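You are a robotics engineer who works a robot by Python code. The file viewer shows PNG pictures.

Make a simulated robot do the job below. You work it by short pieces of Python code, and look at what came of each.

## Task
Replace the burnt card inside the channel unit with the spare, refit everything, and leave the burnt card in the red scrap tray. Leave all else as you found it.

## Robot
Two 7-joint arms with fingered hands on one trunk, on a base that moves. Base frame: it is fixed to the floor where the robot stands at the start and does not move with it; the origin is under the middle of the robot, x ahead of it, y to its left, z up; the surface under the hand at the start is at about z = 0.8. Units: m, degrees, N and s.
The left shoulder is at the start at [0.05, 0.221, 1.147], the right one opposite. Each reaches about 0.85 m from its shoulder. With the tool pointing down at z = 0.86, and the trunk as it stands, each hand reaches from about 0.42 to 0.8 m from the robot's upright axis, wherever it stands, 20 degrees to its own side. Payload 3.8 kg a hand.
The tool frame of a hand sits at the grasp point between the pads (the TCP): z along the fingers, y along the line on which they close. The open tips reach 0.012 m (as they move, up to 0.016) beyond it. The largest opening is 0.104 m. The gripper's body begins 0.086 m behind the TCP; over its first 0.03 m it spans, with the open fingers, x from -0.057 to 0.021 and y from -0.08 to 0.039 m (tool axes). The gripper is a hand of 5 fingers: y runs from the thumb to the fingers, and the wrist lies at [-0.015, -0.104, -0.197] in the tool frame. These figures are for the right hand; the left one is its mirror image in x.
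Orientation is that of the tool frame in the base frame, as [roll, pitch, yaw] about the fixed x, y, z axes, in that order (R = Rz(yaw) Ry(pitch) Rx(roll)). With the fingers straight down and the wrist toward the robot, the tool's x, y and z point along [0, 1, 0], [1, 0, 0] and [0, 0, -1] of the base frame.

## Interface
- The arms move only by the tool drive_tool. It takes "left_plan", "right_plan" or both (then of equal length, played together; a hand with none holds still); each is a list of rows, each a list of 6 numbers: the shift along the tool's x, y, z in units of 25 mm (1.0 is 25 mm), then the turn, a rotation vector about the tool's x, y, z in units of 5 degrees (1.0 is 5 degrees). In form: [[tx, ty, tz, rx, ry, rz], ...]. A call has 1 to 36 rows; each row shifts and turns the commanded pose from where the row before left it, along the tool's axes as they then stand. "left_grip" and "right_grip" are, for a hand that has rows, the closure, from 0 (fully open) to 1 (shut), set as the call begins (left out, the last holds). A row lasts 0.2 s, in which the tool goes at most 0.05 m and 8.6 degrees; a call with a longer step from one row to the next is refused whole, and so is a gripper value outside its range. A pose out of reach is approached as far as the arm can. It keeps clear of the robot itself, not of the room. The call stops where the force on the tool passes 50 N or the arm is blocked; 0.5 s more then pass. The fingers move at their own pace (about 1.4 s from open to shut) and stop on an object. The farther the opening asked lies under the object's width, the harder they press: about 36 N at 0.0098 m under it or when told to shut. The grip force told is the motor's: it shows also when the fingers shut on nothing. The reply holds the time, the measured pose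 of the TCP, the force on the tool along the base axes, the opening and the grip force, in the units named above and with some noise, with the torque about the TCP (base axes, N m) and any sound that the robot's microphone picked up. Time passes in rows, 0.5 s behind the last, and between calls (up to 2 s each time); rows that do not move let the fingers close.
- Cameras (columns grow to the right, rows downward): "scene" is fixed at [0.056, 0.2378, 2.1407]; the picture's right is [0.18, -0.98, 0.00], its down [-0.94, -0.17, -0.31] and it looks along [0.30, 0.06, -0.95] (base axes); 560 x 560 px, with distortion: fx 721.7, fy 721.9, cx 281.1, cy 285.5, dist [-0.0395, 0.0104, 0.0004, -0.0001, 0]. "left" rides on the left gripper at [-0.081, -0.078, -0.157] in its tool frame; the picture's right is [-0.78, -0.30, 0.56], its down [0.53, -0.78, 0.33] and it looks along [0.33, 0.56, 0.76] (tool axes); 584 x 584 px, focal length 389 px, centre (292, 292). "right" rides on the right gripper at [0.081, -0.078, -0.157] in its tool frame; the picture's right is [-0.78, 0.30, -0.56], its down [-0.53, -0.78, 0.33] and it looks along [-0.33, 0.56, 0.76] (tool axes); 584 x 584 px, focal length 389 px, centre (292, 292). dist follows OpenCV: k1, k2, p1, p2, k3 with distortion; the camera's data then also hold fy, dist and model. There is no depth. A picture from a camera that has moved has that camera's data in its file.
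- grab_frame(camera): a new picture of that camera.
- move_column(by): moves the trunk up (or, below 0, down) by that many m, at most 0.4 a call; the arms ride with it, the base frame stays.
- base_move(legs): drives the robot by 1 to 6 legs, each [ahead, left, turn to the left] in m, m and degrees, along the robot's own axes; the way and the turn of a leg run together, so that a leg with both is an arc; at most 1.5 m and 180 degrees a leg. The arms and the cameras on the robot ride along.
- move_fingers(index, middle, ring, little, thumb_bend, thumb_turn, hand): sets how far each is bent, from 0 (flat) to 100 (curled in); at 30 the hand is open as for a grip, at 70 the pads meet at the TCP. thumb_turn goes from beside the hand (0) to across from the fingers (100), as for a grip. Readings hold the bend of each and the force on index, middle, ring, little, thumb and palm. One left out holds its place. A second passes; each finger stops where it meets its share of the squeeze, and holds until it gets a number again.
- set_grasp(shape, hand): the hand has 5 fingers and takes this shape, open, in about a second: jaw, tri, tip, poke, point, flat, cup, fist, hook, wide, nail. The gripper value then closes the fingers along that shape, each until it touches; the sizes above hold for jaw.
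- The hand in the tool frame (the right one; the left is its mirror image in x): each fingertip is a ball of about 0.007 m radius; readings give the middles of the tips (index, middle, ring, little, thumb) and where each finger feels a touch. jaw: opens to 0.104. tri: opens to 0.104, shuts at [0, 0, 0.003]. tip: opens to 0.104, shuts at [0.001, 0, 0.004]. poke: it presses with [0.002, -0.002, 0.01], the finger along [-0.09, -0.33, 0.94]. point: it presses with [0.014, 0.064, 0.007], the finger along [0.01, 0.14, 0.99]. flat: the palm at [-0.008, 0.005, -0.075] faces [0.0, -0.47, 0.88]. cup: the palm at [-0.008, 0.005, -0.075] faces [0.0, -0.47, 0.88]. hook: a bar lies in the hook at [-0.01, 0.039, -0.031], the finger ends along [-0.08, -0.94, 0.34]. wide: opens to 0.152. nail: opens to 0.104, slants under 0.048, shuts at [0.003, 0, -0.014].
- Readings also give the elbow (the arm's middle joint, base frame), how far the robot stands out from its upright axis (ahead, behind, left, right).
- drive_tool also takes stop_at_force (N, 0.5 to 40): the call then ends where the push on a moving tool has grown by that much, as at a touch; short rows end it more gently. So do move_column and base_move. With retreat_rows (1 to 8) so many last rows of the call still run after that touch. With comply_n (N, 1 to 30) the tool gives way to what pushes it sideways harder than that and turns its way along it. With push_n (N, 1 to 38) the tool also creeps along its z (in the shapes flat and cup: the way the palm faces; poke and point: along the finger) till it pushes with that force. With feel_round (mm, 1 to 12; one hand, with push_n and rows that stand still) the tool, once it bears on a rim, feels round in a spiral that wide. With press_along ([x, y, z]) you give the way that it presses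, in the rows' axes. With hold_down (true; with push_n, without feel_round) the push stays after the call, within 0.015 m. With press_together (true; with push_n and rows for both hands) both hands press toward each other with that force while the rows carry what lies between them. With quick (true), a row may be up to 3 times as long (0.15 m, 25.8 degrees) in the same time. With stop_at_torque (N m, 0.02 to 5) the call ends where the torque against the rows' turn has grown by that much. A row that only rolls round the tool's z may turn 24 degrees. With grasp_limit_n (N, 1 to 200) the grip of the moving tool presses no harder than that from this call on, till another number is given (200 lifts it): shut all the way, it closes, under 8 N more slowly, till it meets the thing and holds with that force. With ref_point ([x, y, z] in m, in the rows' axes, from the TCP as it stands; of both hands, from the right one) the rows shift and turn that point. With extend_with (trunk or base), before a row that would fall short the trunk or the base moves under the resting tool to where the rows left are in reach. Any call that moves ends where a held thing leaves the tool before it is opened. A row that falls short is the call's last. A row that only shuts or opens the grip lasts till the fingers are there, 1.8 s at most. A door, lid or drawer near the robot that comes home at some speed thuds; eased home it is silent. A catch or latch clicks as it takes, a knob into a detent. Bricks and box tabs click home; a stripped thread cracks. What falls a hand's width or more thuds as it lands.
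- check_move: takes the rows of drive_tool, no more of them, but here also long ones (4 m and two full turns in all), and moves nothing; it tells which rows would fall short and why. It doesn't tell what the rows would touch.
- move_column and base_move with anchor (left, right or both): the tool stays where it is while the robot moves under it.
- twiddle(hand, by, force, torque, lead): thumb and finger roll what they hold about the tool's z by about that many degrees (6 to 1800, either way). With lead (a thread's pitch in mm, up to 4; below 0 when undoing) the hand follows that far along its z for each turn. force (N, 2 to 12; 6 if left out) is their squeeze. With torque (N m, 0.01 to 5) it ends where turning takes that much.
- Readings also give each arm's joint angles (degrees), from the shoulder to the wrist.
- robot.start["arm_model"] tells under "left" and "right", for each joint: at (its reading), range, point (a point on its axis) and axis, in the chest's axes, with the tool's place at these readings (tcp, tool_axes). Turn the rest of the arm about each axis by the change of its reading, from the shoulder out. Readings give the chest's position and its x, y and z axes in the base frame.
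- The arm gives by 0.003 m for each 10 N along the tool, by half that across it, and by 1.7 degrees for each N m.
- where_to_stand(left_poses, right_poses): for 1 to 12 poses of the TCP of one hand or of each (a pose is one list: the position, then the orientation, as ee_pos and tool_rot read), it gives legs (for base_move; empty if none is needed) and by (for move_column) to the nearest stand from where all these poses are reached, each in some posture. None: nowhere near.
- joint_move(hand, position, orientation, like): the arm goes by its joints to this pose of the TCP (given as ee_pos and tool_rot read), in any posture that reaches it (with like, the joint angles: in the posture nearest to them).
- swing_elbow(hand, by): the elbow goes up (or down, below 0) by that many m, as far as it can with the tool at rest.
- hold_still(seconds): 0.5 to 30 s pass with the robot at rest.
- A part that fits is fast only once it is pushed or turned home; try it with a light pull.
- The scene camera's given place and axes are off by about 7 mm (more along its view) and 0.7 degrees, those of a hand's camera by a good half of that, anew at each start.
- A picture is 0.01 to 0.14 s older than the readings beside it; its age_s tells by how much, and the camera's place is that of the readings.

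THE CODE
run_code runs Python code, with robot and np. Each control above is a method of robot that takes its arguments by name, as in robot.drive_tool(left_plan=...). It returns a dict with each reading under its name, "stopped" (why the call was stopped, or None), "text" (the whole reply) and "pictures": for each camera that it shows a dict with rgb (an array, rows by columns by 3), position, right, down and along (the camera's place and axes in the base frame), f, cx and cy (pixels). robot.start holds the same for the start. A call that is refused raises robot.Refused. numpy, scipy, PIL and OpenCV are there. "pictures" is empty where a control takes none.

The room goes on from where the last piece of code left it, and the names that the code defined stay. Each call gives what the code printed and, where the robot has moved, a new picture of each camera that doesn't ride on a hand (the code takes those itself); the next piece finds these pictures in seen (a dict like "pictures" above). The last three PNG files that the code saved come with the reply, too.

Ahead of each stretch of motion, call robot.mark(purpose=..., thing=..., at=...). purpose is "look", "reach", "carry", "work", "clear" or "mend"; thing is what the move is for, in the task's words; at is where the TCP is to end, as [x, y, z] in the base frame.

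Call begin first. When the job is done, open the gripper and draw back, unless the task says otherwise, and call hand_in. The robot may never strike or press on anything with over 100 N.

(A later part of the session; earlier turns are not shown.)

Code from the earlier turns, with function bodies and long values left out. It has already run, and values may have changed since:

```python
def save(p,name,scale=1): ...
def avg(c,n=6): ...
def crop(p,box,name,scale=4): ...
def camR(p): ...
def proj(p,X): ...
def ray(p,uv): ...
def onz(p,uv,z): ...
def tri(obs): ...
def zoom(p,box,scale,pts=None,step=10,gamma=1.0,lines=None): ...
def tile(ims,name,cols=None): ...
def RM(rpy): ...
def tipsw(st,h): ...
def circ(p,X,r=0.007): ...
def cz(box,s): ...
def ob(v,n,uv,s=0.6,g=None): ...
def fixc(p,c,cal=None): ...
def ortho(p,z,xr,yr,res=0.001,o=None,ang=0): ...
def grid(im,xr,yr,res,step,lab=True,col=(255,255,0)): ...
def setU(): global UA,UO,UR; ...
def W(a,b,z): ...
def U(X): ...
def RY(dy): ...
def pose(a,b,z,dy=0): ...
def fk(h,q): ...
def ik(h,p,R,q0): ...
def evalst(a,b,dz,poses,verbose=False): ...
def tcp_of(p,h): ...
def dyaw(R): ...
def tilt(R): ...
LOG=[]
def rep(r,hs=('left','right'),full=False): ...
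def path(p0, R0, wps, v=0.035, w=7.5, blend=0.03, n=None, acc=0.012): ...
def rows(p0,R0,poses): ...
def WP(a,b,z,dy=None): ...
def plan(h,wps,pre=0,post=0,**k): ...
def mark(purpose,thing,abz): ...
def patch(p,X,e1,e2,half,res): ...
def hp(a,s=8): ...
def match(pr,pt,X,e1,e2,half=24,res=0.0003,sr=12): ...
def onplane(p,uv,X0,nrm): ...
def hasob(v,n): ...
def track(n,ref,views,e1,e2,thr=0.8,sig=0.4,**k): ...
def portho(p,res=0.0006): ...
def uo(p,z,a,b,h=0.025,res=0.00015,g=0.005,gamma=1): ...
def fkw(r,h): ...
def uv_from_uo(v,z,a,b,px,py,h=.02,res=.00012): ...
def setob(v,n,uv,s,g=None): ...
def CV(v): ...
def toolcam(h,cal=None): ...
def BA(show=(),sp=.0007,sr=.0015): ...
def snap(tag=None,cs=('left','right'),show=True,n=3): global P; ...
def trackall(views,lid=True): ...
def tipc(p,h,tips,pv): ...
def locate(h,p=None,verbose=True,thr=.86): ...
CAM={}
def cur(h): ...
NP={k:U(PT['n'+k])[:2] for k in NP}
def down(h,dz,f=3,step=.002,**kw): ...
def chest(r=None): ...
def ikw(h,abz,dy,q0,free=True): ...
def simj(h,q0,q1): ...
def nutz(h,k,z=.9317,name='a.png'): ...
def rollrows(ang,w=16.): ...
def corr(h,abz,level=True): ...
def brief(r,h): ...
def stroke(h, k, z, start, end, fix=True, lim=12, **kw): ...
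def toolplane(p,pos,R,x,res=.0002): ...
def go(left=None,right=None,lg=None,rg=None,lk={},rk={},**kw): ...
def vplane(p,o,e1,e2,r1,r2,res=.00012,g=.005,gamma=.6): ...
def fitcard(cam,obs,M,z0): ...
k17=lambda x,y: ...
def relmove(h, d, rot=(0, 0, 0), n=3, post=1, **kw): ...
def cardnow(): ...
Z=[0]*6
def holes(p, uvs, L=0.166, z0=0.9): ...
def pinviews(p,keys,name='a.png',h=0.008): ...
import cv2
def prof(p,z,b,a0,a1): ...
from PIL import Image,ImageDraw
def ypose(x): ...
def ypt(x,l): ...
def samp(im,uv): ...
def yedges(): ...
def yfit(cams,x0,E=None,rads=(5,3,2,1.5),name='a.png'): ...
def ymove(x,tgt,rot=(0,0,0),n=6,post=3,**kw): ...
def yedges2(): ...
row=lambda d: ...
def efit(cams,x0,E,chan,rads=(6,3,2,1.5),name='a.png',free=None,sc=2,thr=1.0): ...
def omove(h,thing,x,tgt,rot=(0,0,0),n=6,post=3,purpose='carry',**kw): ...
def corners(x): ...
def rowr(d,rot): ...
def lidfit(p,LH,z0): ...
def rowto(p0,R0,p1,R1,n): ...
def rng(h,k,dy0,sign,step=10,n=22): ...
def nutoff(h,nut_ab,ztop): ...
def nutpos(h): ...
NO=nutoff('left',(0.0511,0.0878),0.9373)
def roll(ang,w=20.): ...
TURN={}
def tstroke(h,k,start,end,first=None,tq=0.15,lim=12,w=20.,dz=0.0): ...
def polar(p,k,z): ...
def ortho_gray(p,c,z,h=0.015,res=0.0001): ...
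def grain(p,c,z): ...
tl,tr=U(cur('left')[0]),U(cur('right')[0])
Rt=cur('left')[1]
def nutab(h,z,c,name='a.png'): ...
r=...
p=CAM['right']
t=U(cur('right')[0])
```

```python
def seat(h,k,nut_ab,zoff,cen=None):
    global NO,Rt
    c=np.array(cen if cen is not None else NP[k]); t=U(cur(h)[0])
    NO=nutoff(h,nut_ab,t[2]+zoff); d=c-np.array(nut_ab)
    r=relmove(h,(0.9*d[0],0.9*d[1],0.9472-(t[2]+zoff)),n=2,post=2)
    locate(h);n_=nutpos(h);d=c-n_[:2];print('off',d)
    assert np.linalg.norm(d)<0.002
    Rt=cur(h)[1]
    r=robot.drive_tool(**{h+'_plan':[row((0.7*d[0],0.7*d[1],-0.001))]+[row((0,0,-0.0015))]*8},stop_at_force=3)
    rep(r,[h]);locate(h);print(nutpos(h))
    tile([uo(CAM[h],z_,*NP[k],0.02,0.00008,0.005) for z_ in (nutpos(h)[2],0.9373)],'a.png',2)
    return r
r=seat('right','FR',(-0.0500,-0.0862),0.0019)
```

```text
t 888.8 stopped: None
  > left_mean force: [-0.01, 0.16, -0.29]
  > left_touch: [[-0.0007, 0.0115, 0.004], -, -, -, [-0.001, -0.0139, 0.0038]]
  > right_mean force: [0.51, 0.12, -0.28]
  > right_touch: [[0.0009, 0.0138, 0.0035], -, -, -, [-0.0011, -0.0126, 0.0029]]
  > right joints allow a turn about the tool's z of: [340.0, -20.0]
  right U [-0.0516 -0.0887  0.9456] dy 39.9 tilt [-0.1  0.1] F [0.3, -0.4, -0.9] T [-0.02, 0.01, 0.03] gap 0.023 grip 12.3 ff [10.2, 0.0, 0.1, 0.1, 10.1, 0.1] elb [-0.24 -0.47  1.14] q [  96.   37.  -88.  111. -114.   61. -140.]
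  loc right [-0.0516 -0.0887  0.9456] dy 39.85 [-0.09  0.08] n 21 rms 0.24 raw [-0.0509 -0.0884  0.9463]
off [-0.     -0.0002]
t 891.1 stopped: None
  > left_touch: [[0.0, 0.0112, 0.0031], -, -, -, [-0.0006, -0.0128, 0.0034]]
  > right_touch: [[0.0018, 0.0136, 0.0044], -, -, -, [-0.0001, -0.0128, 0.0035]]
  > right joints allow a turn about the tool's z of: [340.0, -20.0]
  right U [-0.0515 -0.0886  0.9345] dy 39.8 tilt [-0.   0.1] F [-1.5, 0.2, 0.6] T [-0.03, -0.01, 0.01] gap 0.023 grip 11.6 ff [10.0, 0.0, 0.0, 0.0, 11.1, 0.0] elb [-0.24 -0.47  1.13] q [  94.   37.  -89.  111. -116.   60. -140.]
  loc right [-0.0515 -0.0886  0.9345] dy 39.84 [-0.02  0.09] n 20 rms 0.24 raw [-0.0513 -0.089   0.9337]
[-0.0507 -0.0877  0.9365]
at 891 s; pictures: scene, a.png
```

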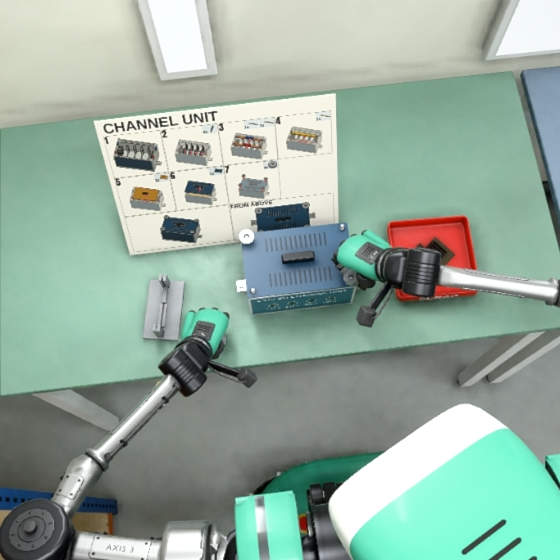

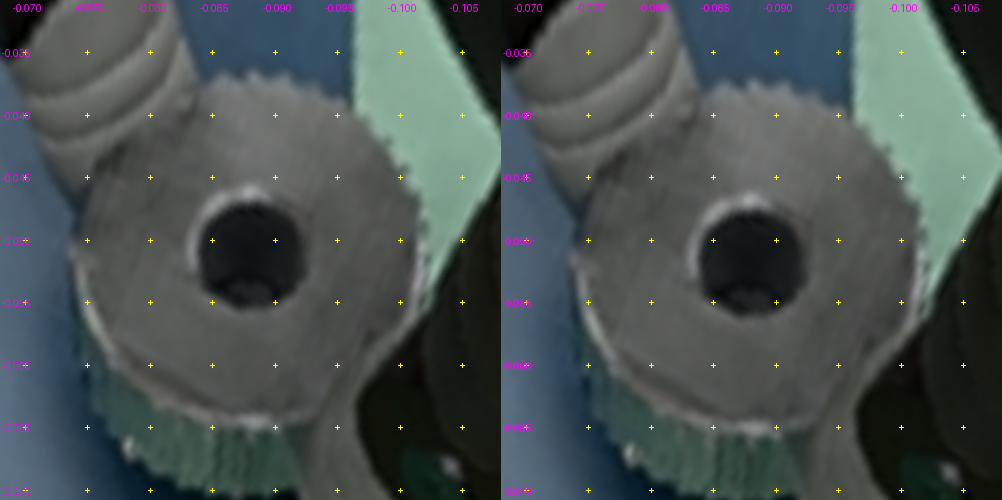

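```python
mark('work','nut',(-0.0508,-0.088,0.93))
n=23
pl=[[0,0,0,0,0,180/n/5]]*n
print(robot.check_move(right_plan=pl)['text'][:200])
r=robot.drive_tool(right_plan=pl,ref_point=[float(NO[0]),float(NO[1]),0.0],push_n=2,stop_at_torque=0.15)
rep(r,['right']);locate('right')
TURN['FR']=180
p=CAM['right'];save(p,'r.png',1.5)
tile([uo(p,0.9367,*NP['FR'],0.02,0.00008,0.005)],'a.png',1)
```

```text
every row is in reach
right fingertips at the last pose, as now bent (base frame): [[0.468, 0.186, 0.929], [0.472, 0.209, 0.991], [0.459, 0.219, 0.998], [0.45, 0.227, 1.004], [0.488, 0.216, 0.93]]
t 896.1 stopped: None
  > left_touch: [[-0.0001, 0.0127, 0.0042], -, -, -, [-0.0014, -0.0123, 0.003]]
  > right_touch: [[0.0022, 0.0142, 0.0025], -, -, -, [-0.0018, -0.0126, 0.0034]]
  > right joints allow a turn about the tool's z of: [160.0, -200.0]
  right U [-0.0507 -0.088   0.9342] dy -140.2 tilt [-0.3 -0.4] F [-3.7, 1.5, -0.9] T [-0.01, -0.02, 0.01] gap 0.023 grip 11.7 ff [11.5, 0.0, 0.0, 0.0, 9.5, 0.1] elb [-0.21 -0.24  1.18] q [ 107.  -12. -115.   41.  -58.  116.   10.]
  loc right [-0.0507 -0.088   0.9342] dy -140.25 [-0.27 -0.45] n 0 rms 0.00 raw [-0.0507 -0.088   0.9342]
at 896 s; pictures: scene, r.png, a.png
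```

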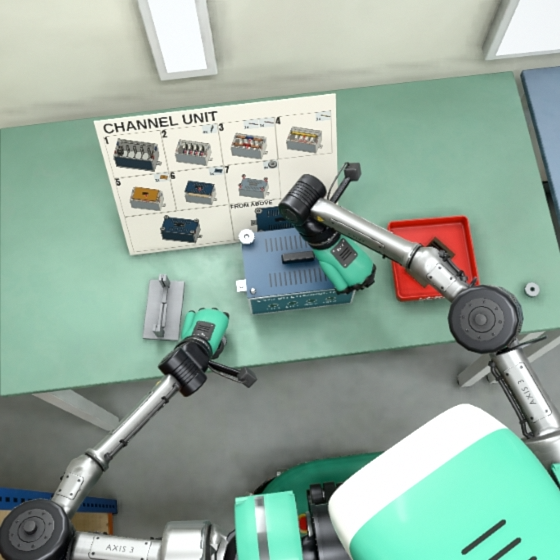

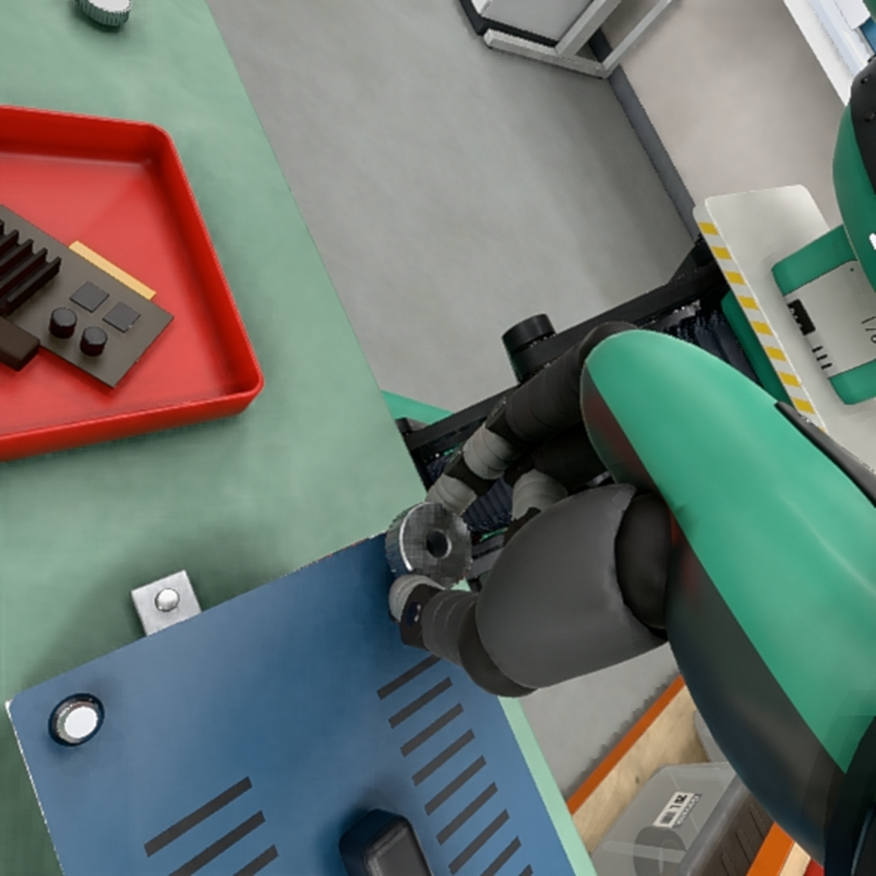

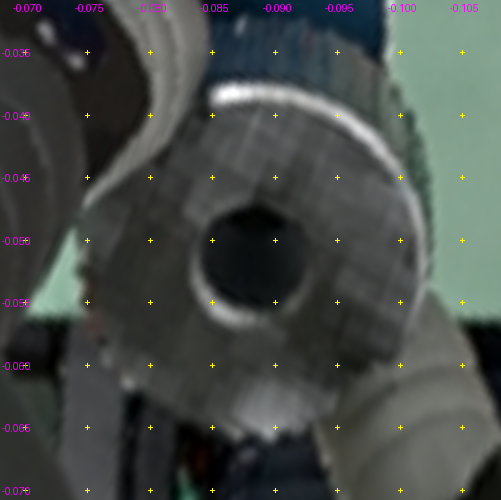

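```python
Rt=cur('right')[1]
ims=[]
r=tstroke('right','FR',48,-137,first=row((-0.0012,0.0002,0.0)),w=16)
ims.append(uo(CAM['right'],0.9373-TURN['FR']/360*0.00125,*NP['FR'],0.02,0.00012,0.005))
for i in range(2):
    if r['stopped'] or r['right_finger_gap']<0.015: break
    r=tstroke('right','FR',48,-137,dz=0.00064,w=16)
    ims.append(uo(CAM['right'],0.9373-TURN['FR']/360*0.00125,*NP['FR'],0.02,0.00012,0.005))
tile(ims,'a.png',len(ims))
```

```text
t 903.4 FR dy -137.2 total 365 U [-0.0514 -0.0881  0.9339] F [-1.7, -2.4, -0.2] T [-0.01, 0.01, 0.01] gap 0.0211 12.1 None []
t 911.6 FR dy -137.0 total 550 U [-0.0528 -0.0879  0.9318] F [-1.8, -2.2, 0.5] T [-0.03, 0.03, 0.05] gap 0.0214 11.6 None []
t 920.1 FR dy -136.8 total 735 U [-0.0521 -0.0867  0.9301] F [-2.9, -1.6, 0.1] T [-0.02, 0.07, 0.02] gap 0.0204 12.0 None []
at 920 s; pictures: scene, a.png
```

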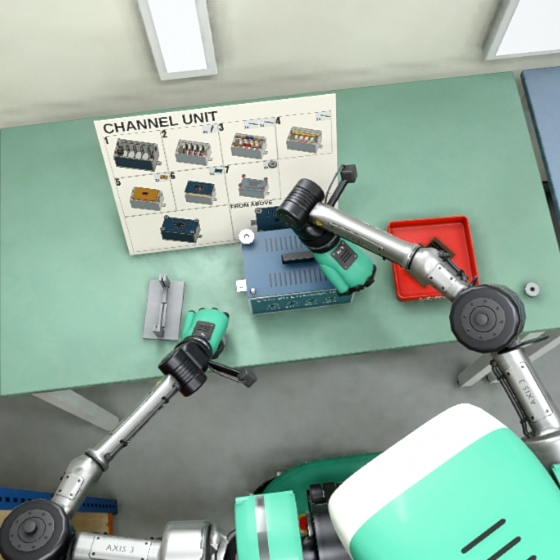

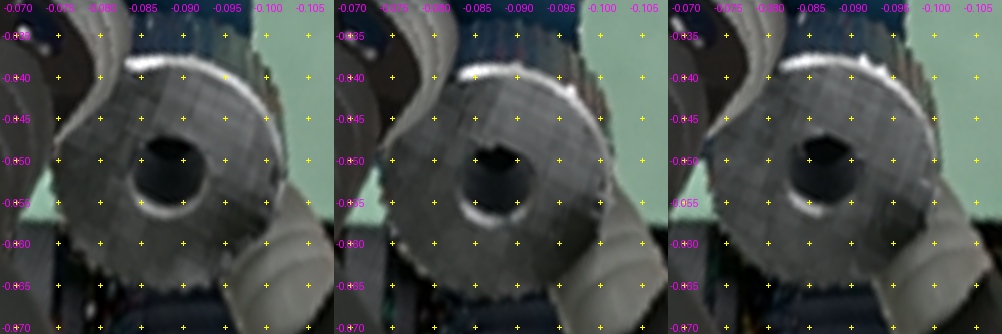

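```python
LID_ON=True
locate('right')
for i in range(3):
    print(U(np.array(robot.grab_frame(camera='right')['pictures']['right']['position'])).round(4), U(np.array(CAM['right']['position'])).round(4))
print([U(np.array(x['right_ee_pos'])).round(4) for x in LOG[-3:]])
tile([uo(CAM['right'],0.929,0.0508,-0.088,0.012,0.00006,0.002),uo(CAM['right'],0.9347,-0.0508,-0.088,0.02,0.0001,0.005)],'a.png',2)
```

```text
loc right [-0.051  -0.0881  0.9298] dy -136.77 [ 0.13 -0.54] n 2 rms 0.28 raw [-0.0521 -0.0867  0.9301]
[ 0.06   -0.091   1.0873] [ 0.0592 -0.0925  1.0866]
[ 0.06   -0.091   1.0873] [ 0.0592 -0.0925  1.0866]
[ 0.06   -0.091   1.0873] [ 0.0592 -0.0925  1.0866]
[array([-0.052 , -0.0855,  0.9329]), array([-0.0509, -0.0874,  0.9314]), array([-0.0512, -0.0866,  0.93  ])]
at 920 s; pictures: a.png
```

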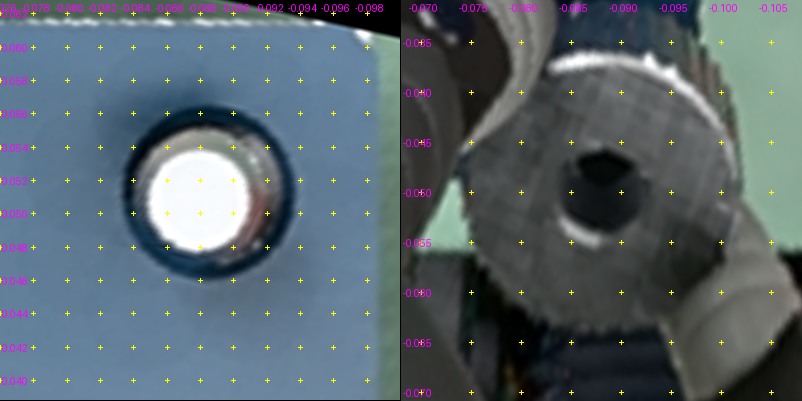

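```python
def zmeas(h,r): 
    return 0.5*(U(cur(h)[0])[2]+U(np.array(r[h+'_ee_pos']))[2])
ims=[]
for i in range(4):
    zt=max(0.9308,0.9373-(TURN['FR']+100)/360*0.00125-0.0025)
    dz=float(np.clip(zmeas('right',r)-zt,-0.001,0.0007))
    r=tstroke('right','FR',48,-137,dz=dz,w=16)
    ims.append(uo(CAM['right'],0.9373-TURN['FR']/360*0.00125,*NP['FR'],0.02,0.00012,0.005))
    if r['stopped'] or r['right_finger_gap']<0.015: break
tile(ims,'a.png',len(ims))
```

```text
t 927.9 FR dy -137.2 total 920 U [-0.0511 -0.088   0.9329] F [-2.2, -0.9, 0.0] T [0.0, -0.01, 0.02] gap 0.0203 12.0 None []
t 936.4 FR dy -136.8 total 1105 U [-0.0509 -0.0885  0.9314] F [-3.5, -0.1, 0.4] T [0.01, 0.01, 0.01] gap 0.0185 11.6 None []
t 944.7 FR dy -137.3 total 1290 U [-0.051  -0.0875  0.9301] F [-1.9, -1.0, 0.9] T [-0.04, 0.02, 0.04] gap 0.0221 12.1 None []
t 953.5 FR dy -136.9 total 1475 U [-0.0508 -0.0888  0.9303] F [0.8, -2.2, 0.4] T [-0.02, 0.01, 0.02] gap 0.0215 5.8 None []
at 954 s; pictures: scene, a.png
```

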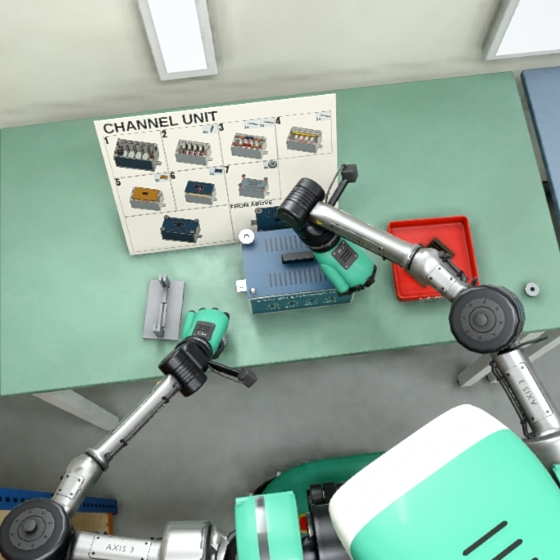

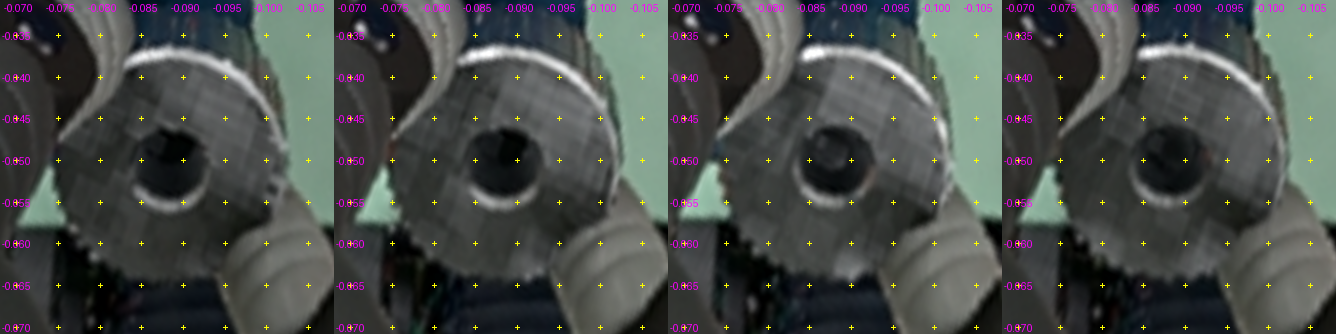

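```python
print(LOG[-1]['text'][LOG[-1]['text'].find('right_ee'):][:800])
r=tstroke('right','FR',48,-137,dz=-0.0008,w=8,tq=0.18)
print(r['right_fingertips'],r.get('right_touch'),r['right_finger forces'])
tile([uo(CAM['right'],0.9317,*NP['FR'],0.02,0.00008,0.005)],'a.png',1)
```

```text
right_ee_pos: [0.4762, 0.204, 0.9322]
right_tool_rot: [179.7, -0.2, -29.8]
right_contact_force: [0.8, -2.2, 0.4]
right_ft_torque: [-0.02, 0.01, 0.02]
right_finger_gap: 0.0215
right_finger_force: 5.8
right_shape: tip
right_bend: [62.0, 100.0, 100.0, 100.0, 61.0, 100.0]
right_finger forces: [8.9, 0.0, 0.0, 0.0, 7.6, 0.0]
right_fingertips: [[-0.0002, 0.0167, 0.0042], [-0.0094, -0.0018, -0.059], [-0.026, -0.0036, -0.0666], [-0.037, -0.0047, -0.071], [0.0003, -0.0186, 0.0029]]
right_touch: [[0.001, 0.0126, 0.004], -, -, -, [-0.0001, -0.0133, 0.0026]]
right_joint angles: [107.0, -12.3, -116.3, 42.6, -58.4, 115.4, 7.4]
right_elbow: [0.3638, 0.0162, 1.1829]
right joints allow a turn about the tool's z of: [170.0, -190.0]
trunk travel left (down, up): [-0.227, 0.229]
robot x, y, heading: [0.0135, 0
t 962.3 FR dy -38.6 total 1562 U [-0.0493 -0.0886  0.9324] F [2.1, 0.0, -0.3] T [-0.03, -0.02, 0.17] gap 0.0176 11.5 stopped in row 16 (right hand): the torque grew by the amount asked; the commanded pose is now the measured one []
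[[0.0001, 0.0144, 0.0043], [-0.0077, -0.0021, -0.0588], [-0.0248, -0.0043, -0.0661], [-0.0375, -0.0057, -0.07], [-0.0022, -0.0196, 0.0026]] [[0.0005, 0.0107, 0.0037], None, None, None, [-0.001, -0.0144, 0.0026]] [13.8, 0.0, 0.1, 0.0, 11.3, 0.0]
at 962 s; pictures: scene, a.png
```

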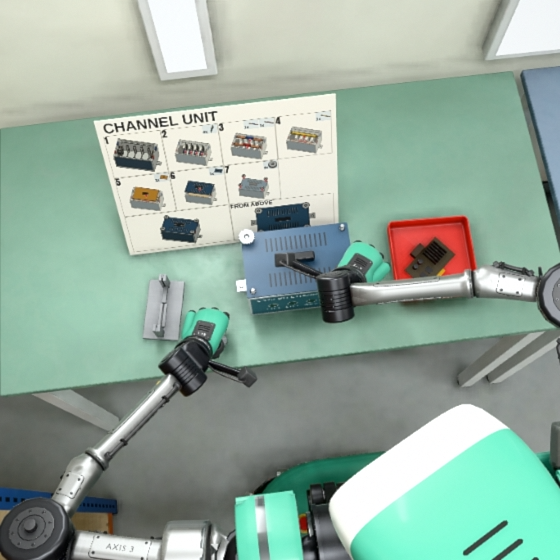

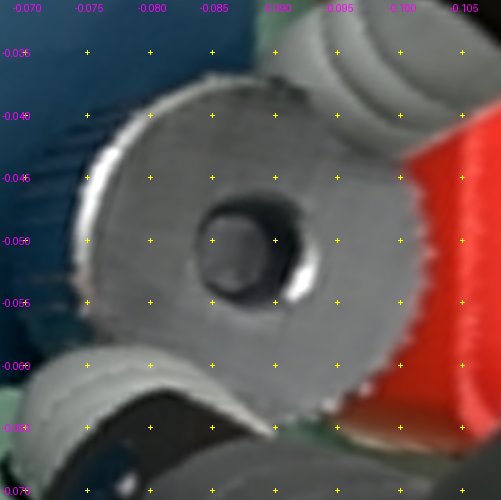

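```python
pm=avg('right',8);pa=dict(CAM['right']);pa['rgb']=pm['rgb']
r=robot.drive_tool(right_plan=[Z]+[[0,0,0,0,0,2.0/5]]*8+[Z]*2,right_grip=1,grasp_limit_n=17,stop_at_torque=0.09)
rep(r,['right']);print(r['right_fingertips'])
locate('right');pm=avg('right',8);pb=dict(CAM['right']);pb['rgb']=pm['rgb']
def grain(p,c,z):
    g=ortho_gray(p,c,z); hp=cv2.GaussianBlur(g,(0,0),1.5)-cv2.GaussianBlur(g,(0,0),8)
    return Image.fromarray(np.clip(128+hp*25,0,255).astype(np.uint8)).resize((600,600),Image.BICUBIC).convert('RGB')
tile([grain(pa,NP['FR'],0.9317),grain(pb,NP['FR'],0.9317)],'a.png',2)
```

```text
t 965.0 stopped: None
  > left_mean force: [-0.15, 0.16, 0.02]
  > left_touch: [[-0.0013, 0.0128, 0.0038], -, -, -, [-0.0015, -0.0127, 0.0033]]
  > right_mean force: [-1.29, -3.97, 0.62]
  > right_touch: [[0.0039, 0.0114, 0.0049], -, -, -, [-0.0005, -0.0155, 0.0033]]
  > right joints allow a turn about the tool's z of: [250.0, -110.0]
  right U [-0.0501 -0.0892  0.9323] dy -54.2 tilt [ 0.  -0.3] F [-0.4, -3.3, 1.1] T [-0.02, -0.02, 0.28] gap 0.0168 grip 16.9 ff [19.4, 0.0, 0.0, 0.0, 19.5, 0.1] elb [-0.2  -0.32  1.21] q [ 112.    5. -108.   90. -101.  101.  -44.]
[[0.0051, 0.0148, 0.0053], [-0.0077, -0.0021, -0.0588], [-0.0248, -0.0043, -0.0661], [-0.0375, -0.0057, -0.07], [-0.002, -0.0186, 0.0025]]
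  loc right [-0.0501 -0.0892  0.9323] dy -54.19 [ 0.04 -0.35] n 5 rms 0.25 raw [-0.0508 -0.0893  0.9323]
at 965 s; pictures: scene, a.png
```

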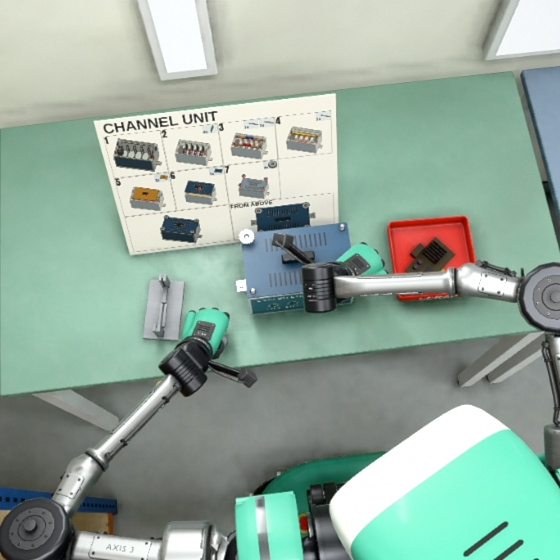

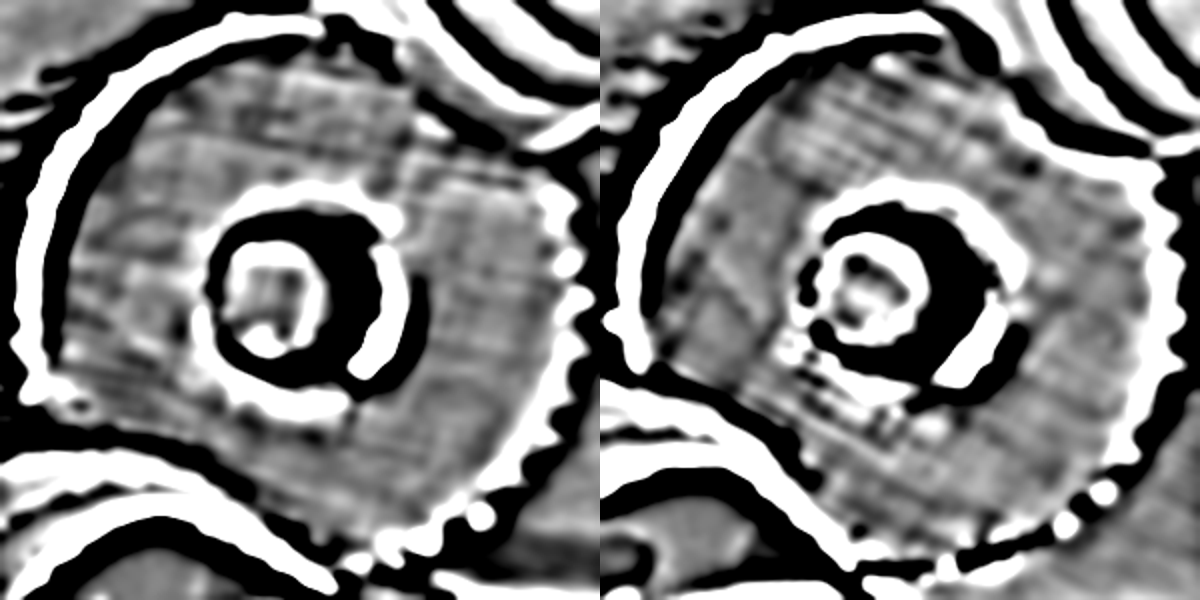

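```python
locate('left');tl=U(cur('left')[0]);zoffL=0.816-tl[2]
mark('carry','nut',(-0.0508,0.088,0.936))
r=go(right=[WP(-0.0503,-0.0886,0.962,-54),WP(-0.06,-0.2,0.965,-42),WP(-0.08,-0.42,0.92,-14),WP(-0.0825,-0.451,0.845,-10)],rg=0.58,rk=dict(pre=2,post=2),
     left=[WP(tl[0],tl[1],0.87,-20),WP(-0.095,0.15,0.955,8),WP(-0.054,0.093,0.968,64),WP(-0.0508,0.088,0.95,72)],lk=dict(pre=5,post=3))
LID_ON=False
locate('left');locate('right');p=CAM['left'];save(p,'l.png',1.5)
t=U(cur('left')[0]);print(t,zoffL)
tile([uo(p,t[2]+zoffL,-0.0508,0.088,0.02,0.00008,0.005),uo(p,0.917,-0.0508,0.088,0.02,0.00008,0.005),uo(p,0.9317,0.0508,0.088,0.02,0.00008,0.005),uo(CAM['right'],0.816,-0.0825,-0.451,0.02,0.00008,0.005)],'a.png',4)
```

```text
loc left [-0.1071  0.1629  0.8144] dy -19.83 [ 0.12 -0.29] n 2 rms 0.04 raw [-0.1069  0.1631  0.8142]
t 972.0 stopped: None
  > left_mean force: [0.01, -0.07, -0.75]
  > left_touch: [[-0.0011, 0.0111, 0.0042], -, -, -, [-0.0022, -0.0137, 0.0034]]
  > right_mean force: [-0.19, 0.23, 0.01]
  > left joints allow a turn about the tool's z of: [290.0, -60.0]
  > right joints allow a turn about the tool's z of: [320.0, -30.0]
  left U [-0.0511  0.0886  0.9505] dy 71.9 tilt [-0.3  0. ] F [0.4, 0.1, 0.5] T [0.02, 0.0, -0.04] gap 0.0218 grip 11.5 ff [10.4, 0.0, 0.0, 0.1, 10.5, 0.0] elb [-0.25  0.28  1.21] q [ 114.   38. -108.  108.   75. -107.  137.]
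  right U [-0.086  -0.4495  0.8435] dy -10.8 tilt [0.2 0.3] F [-0.7, 0.2, -0.1] T [-0.04, 0.02, -0.05] gap 0.0438 grip 0.1 ff [0.0, 0.0, 0.1, 0.1, 0.1, 0.0] elb [-0.46 -0.61  1.14] q [ 116.   88. -128.  125. -136.   52. -115.]
  loc left [-0.0503  0.0885  0.9497] dy 71.95 [-0.31  0.04] n 1 rms 0.08 raw [-0.0486  0.0876  0.95  ]
  loc right [-0.086  -0.4495  0.8435] dy -10.83 [0.21 0.28] n 0 rms 0.00 raw [-0.086  -0.4495  0.8435]
[-0.0503  0.0885  0.9497] 0.0016429486347192546
at 972 s; pictures: scene, l.png
```

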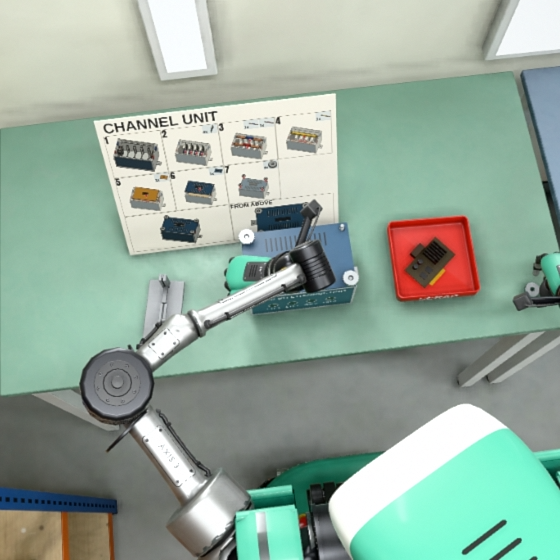

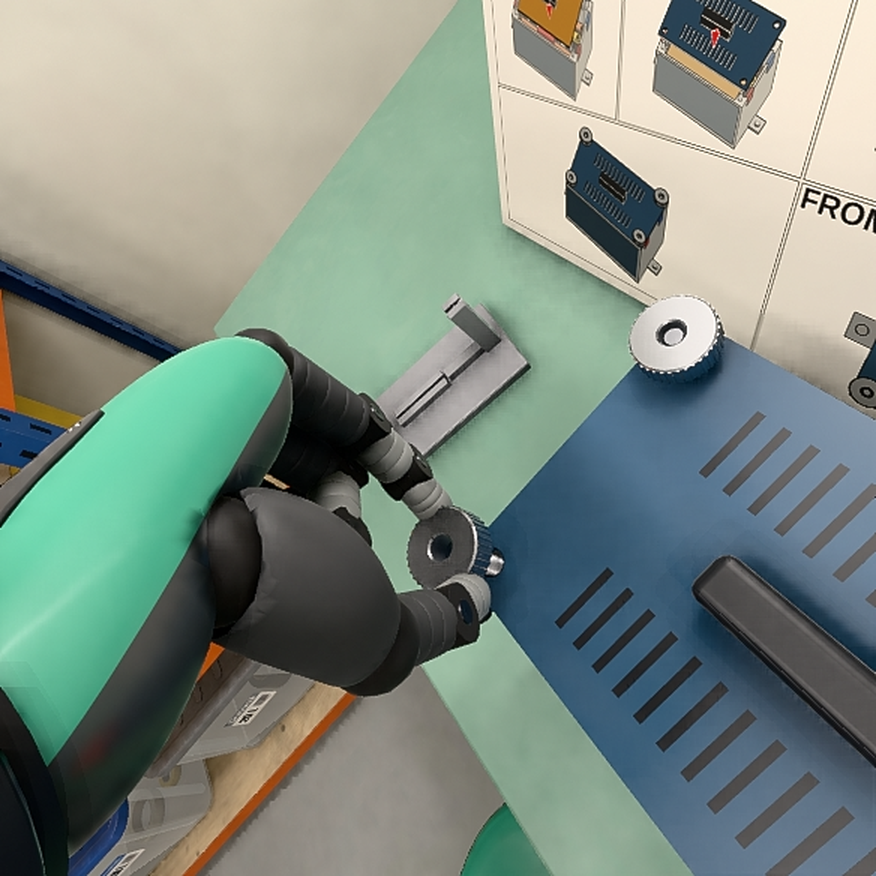

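```python
LID_ON=True
locate('left');p=CAM['left'];t=U(cur('left')[0])
tile([uo(p,t[2]+zoffL,-0.0508,0.088,0.02,0.00008,0.005),uo(p,0.917,-0.0508,0.088,0.02,0.00008,0.005),uo(p,0.9317,0.0508,0.088,0.02,0.00008,0.005),uo(CAM['right'],0.816,-0.0825,-0.451,0.02,0.00008,0.005)],'a.png',2)
```

```text
loc left [-0.0511  0.0886  0.9505] dy 71.87 [-0.27  0.01] n 4 rms 0.43 raw [-0.0486  0.0876  0.95  ]
at 972 s; pictures: a.png
```

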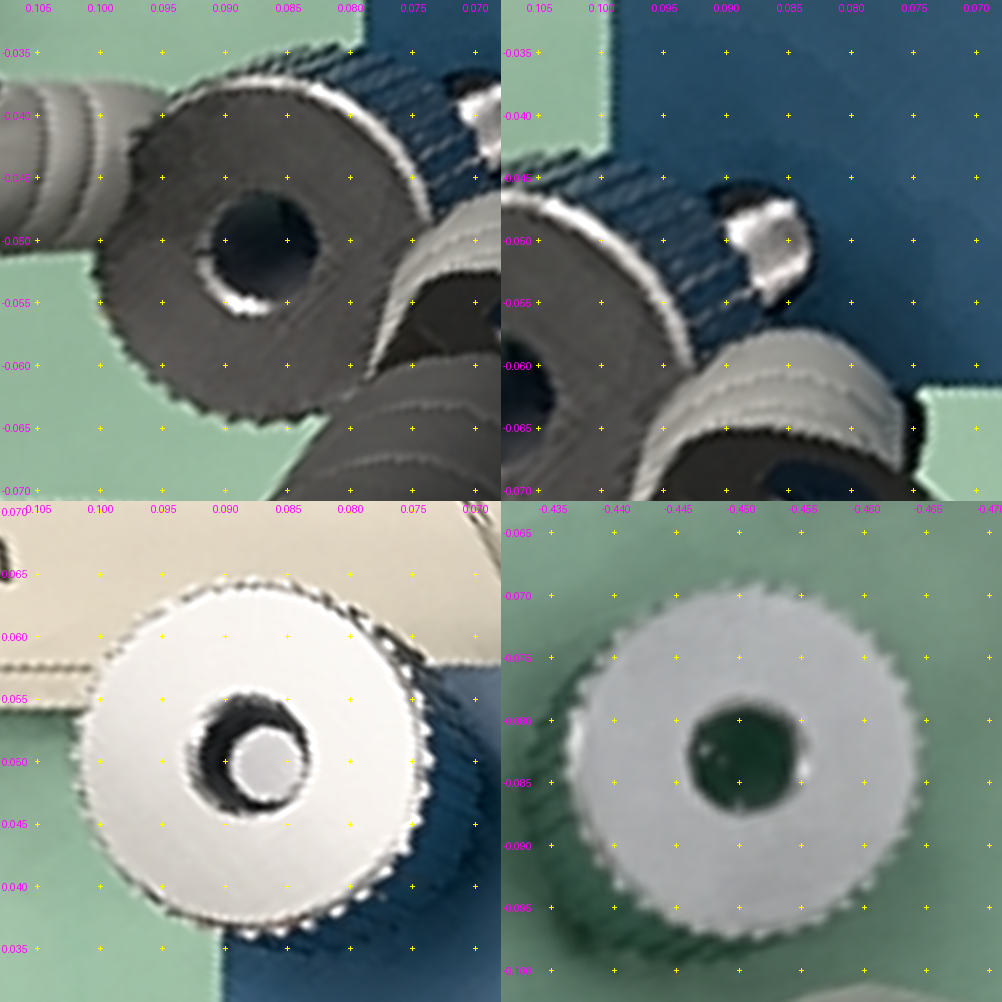

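```python
mark('carry','nut',(-0.0511,0.0893,0.935))
r=seat('left','FL',(-0.0508,0.0872),zoffL,cen=(-0.0511,0.088))
```

```text
t 973.1 stopped: None
  > left_mean force: [-0.14, -0.45, -0.76]
  > left_touch: [[-0.0002, 0.0113, 0.0035], -, -, -, [-0.0009, -0.0147, 0.0029]]
  > right_mean force: [-0.05, -0.18, -0.02]
  > left joints allow a turn about the tool's z of: [290.0, -60.0]
  left U [-0.0516  0.0887  0.9453] dy 71.8 tilt [-0.2  0. ] F [0.2, 1.0, -0.9] T [-0.01, -0.01, -0.01] gap 0.0214 grip 12.1 ff [10.8, 0.0, 0.0, 0.0, 10.7, 0.0] elb [-0.25  0.28  1.22] q [ 116.   38. -111.  108.   76. -104.  138.]
  loc left [-0.0516  0.0887  0.9453] dy 71.81 [-0.21  0.04] n 5 rms 0.40 raw [-0.051   0.0886  0.945 ]
off [0.0001 0.0007]
t 975.5 stopped: stopped in row 9 (left hand): the force on the tool changed by as much as was asked; the commanded pose now lies on the row's line, as far along as the tool got
  > left_touch: [[-0.0012, 0.0117, 0.0039], -, -, -, [-0.0012, -0.0137, 0.0033]]
  > left joints allow a turn about the tool's z of: [290.0, -60.0]
  > stopped in row 9 (left hand): the force on the tool changed by as much as was asked; the commanded pose now lies on the row's line, as far along as the tool got
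  left U [-0.0515  0.0891  0.9353] dy 71.9 tilt [-0.2  0. ] F [0.1, 1.5, 1.4] T [0.0, 0.02, 0.03] gap 0.0214 grip 12.5 ff [11.3, 0.1, 0.0, 0.0, 11.5, 0.0] elb [-0.25  0.27  1.21] q [ 114.   38. -112.  108.   75. -104.  139.]
  loc left [-0.0515  0.0891  0.9353] dy 71.92 [-0.25  0.04] n 5 rms 0.44 raw [-0.0491  0.0883  0.9361]
[-0.0512  0.0877  0.937 ]
at 976 s; pictures: scene, a.png
```

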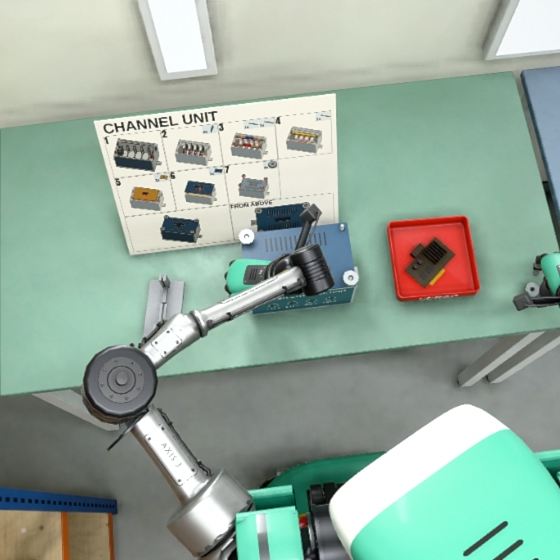

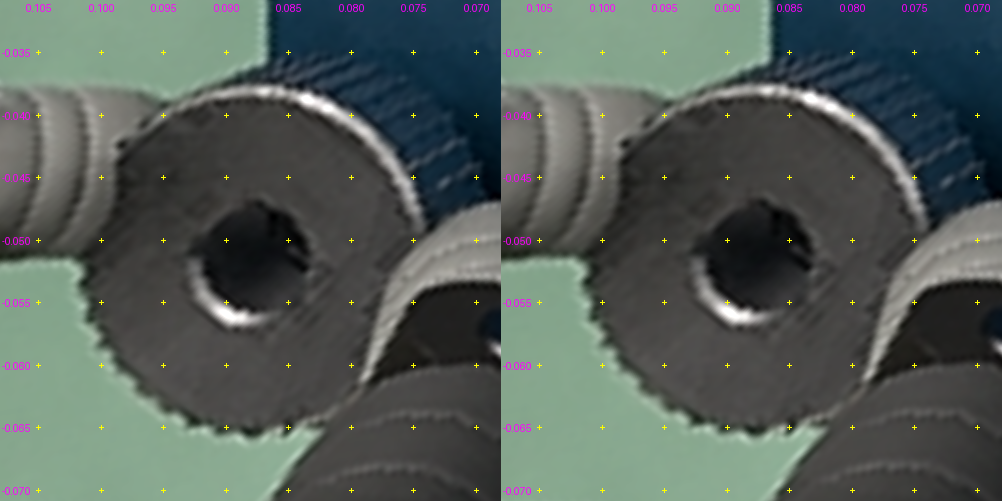

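```python
mark('work','nut',(-0.0508,0.088,0.93))
n=25
pl=[[0,0,0,0,0,198/n/5]]*n
print(robot.check_move(left_plan=pl)['text'][:60])
r=robot.drive_tool(left_plan=pl,ref_point=[float(NO[0]),float(NO[1]),0.0],push_n=2,stop_at_torque=0.15)
rep(r,['left']);locate('left')
TURN['FL']=198
ims=[uo(CAM['left'],0.9366,*NP['FL'],0.02,0.00012,0.005)]
if not r['stopped']:
    f=corr('left',(-0.0508,0.088,0.9342))
    r=tstroke('left','FL',90,-126,first=list(f),w=20)
    ims.append(uo(CAM['left'],0.9373-TURN['FL']/360*0.00125,*NP['FL'],0.02,0.00012,0.005))
tile(ims,'a.png',len(ims))
```

```text
every row is in reach
left fingertips at the last pose, as n
t 981.0 stopped: None
  > left_touch: [[-0.0011, 0.0124, 0.0043], -, -, -, [-0.001, -0.0143, 0.0034]]
  > left joints allow a turn about the tool's z of: [90.0, -240.0]
  left U [-0.0512  0.0871  0.9343] dy -126.0 tilt [-0.1 -0.3] F [0.3, 1.4, 0.9] T [-0.03, 0.0, 0.06] gap 0.0212 grip 11.7 ff [11.2, 0.0, 0.0, 0.0, 11.2, 0.0] elb [-0.27  0.31  1.15] q [ 99.  47. -94.  79. 128. -90. -95.]
  loc left [-0.0512  0.0871  0.9343] dy -125.98 [-0.06 -0.3 ] n 3 rms 0.49 raw [-0.0506  0.0865  0.9345]
t 988.3 FL dy -125.9 total 414 U [-0.0499  0.0875  0.9332] F [-1.2, -1.8, -0.5] T [-0.02, 0.02, 0.01] gap 0.0218 12.3 None []
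at 988 s; pictures: scene, a.png
```

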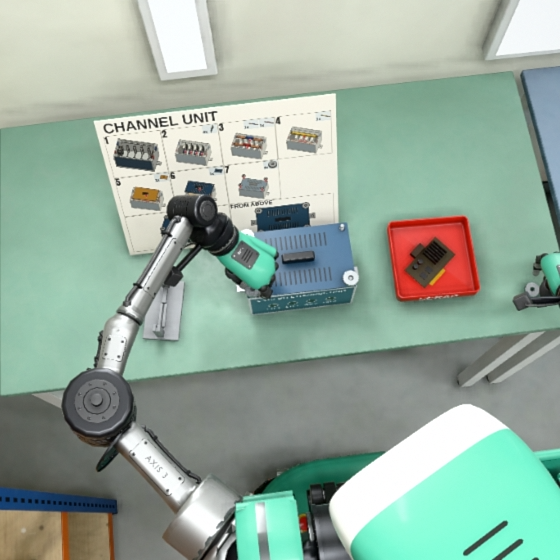

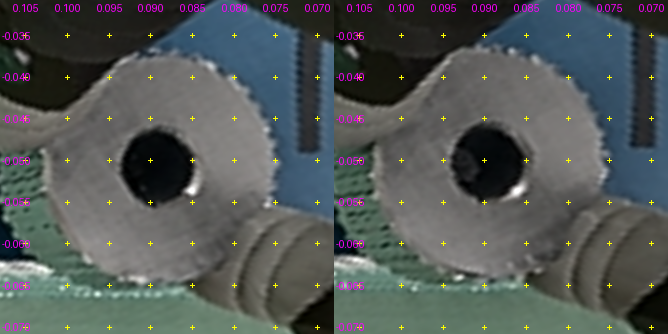

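```python
ims=[]
for i in range(5):
    zt=max(0.9308,0.9373-(TURN['FL']+200)/360*0.00125-0.002)
    dz=float(np.clip(zmeas('left',r)-zt,-0.001,0.0007))
    r=tstroke('left','FL',90,-126,dz=dz,w=20 if i<4 else 16)
    ims.append(uo(CAM['left'],0.9373-TURN['FL']/360*0.00125,*NP['FL'],0.02,0.00012,0.005))
    if r['stopped'] or r['left_finger_gap']<0.015: break
tile(ims,'a.png',len(ims))
```

```text
t 996.8 FL dy -126.6 total 630 U [-0.0529  0.0892  0.9329] F [-6.0, -1.6, 0.6] T [0.0, 0.04, 0.06] gap 0.0209 12.1 None []
t 1006.1 FL dy -125.8 total 846 U [-0.0516  0.0878  0.933 ] F [-3.7, -2.6, 0.6] T [-0.04, 0.04, 0.0] gap 0.0203 12.1 None []
t 1015.3 FL dy -125.9 total 1062 U [-0.0508  0.0884  0.9317] F [-1.6, -0.9, -0.2] T [-0.02, 0.0, 0.01] gap 0.0231 12.2 None []
t 1024.2 FL dy -126.1 total 1278 U [-0.0506  0.0889  0.9305] F [-1.9, -2.0, -0.2] T [-0.03, -0.01, 0.0] gap 0.0216 11.4 None []
t 1033.5 FL dy -126.0 total 1494 U [-0.051   0.0881  0.9317] F [0.8, -2.6, -0.5] T [-0.04, 0.01, 0.07] gap 0.0219 12.6 None []
at 1033 s; pictures: scene, a.png
```

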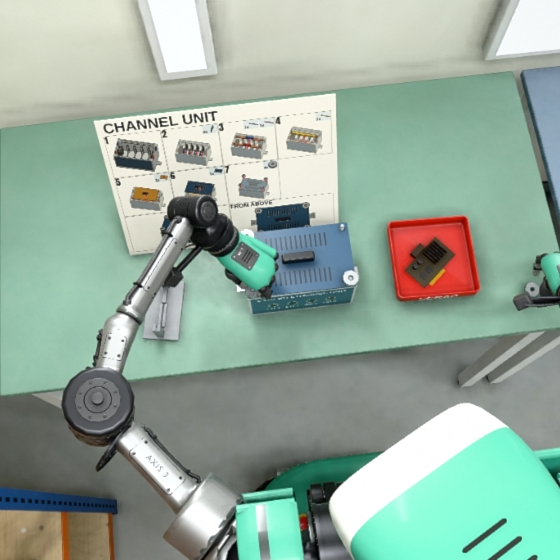

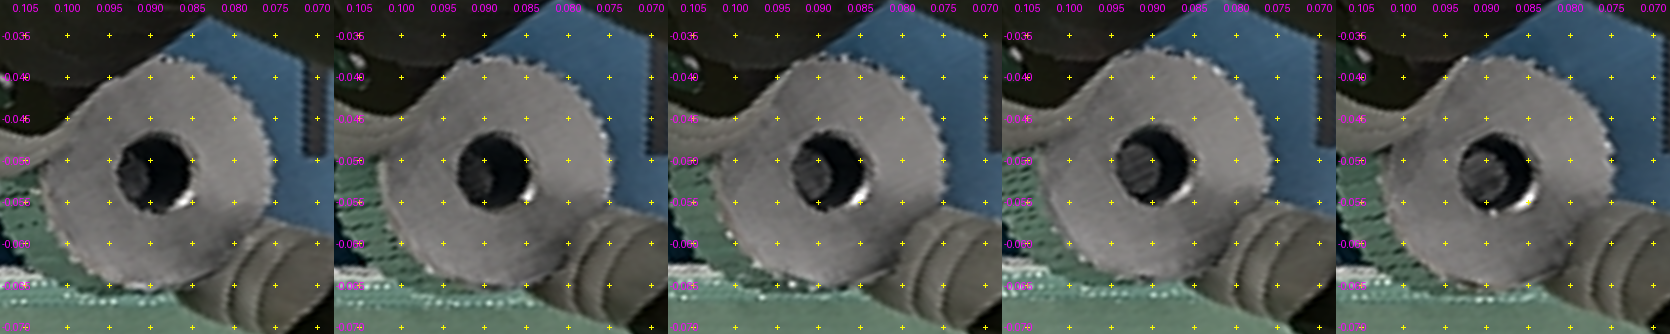

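```python
r=tstroke('left','FL',30,-126,dz=0.0005,w=6,tq=0.22,lim=17)
print(r['left_fingertips'],r.get('left_touch'),r['left_finger forces'])
tile([uo(CAM['left'],0.9317,*NP['FL'],0.02,0.00008,0.005)],'a.png',1)
```

```text
t 1040.8 FL dy -9.2 total 1533 U [-0.0494  0.0893  0.9307] F [1.4, 0.6, 0.4] T [0.03, -0.02, 0.2] gap 0.0177 17.2 stopped in row 11 (left hand): the torque grew by the amount asked; the commanded pose is now the measured one []
[[-0.0002, 0.0159, 0.0039], [0.0083, -0.0027, -0.0596], [0.0256, -0.004, -0.0646], [0.0371, -0.0065, -0.0708], [-0.0044, -0.0195, 0.0022]] [[-0.0008, 0.0123, 0.0042], None, None, None, [-0.0031, -0.0136, 0.0032]] [17.1, 0.1, 0.1, 0.0, 16.3, 0.0]
at 1041 s; pictures: scene, a.png
```

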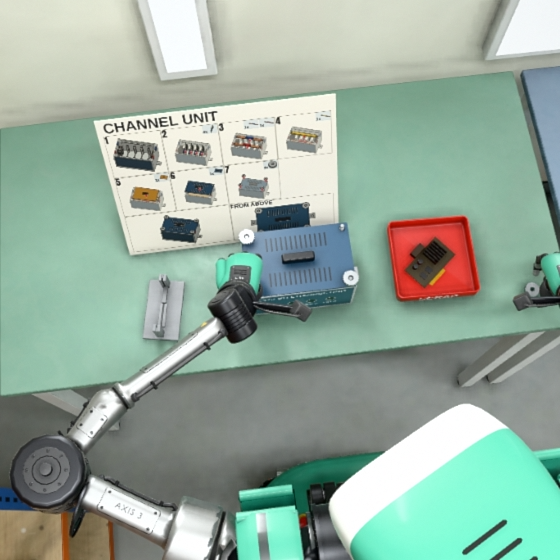

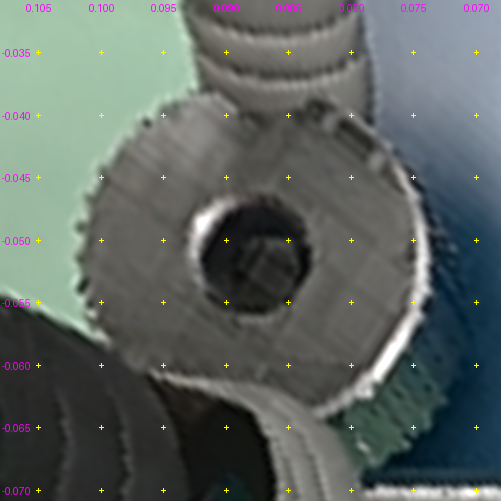

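```python
r=robot.drive_tool(left_plan=[[0,0,0,0,0,2.0/5]]*6+[Z]*2,stop_at_torque=0.08)
rep(r,['left']);print(r['left_fingertips'])
```

```text
t 1042.2 stopped: stopped in row 4 (left hand): the torque grew by the amount asked; the commanded pose is now the measured one
  > left_touch: [[-0.0008, 0.0123, 0.0041], -, -, -, [-0.0017, -0.0138, 0.0022]]
  > left joints allow a turn about the tool's z of: [200.0, -130.0]
  > stopped in row 4 (left hand): the torque grew by the amount asked; the commanded pose is now the measured one
  left U [-0.0494  0.0891  0.9307] dy -15.0 tilt [0.6 0.5] F [0.2, -0.9, 1.8] T [0.0, -0.03, 0.31] gap 0.0181 grip 16.6 ff [18.6, 0.0, 0.0, 0.0, 18.0, 0.1] elb [-0.35  0.38  1.17] q [ 114.   68. -111.  124.   62.  -55.   52.]
[[-0.0002, 0.0159, 0.0039], [0.0083, -0.0027, -0.0596], [0.0256, -0.004, -0.0646], [0.0371, -0.0065, -0.0708], [-0.0033, -0.019, 0.0021]]
at 1042 s; pictures: scene
```

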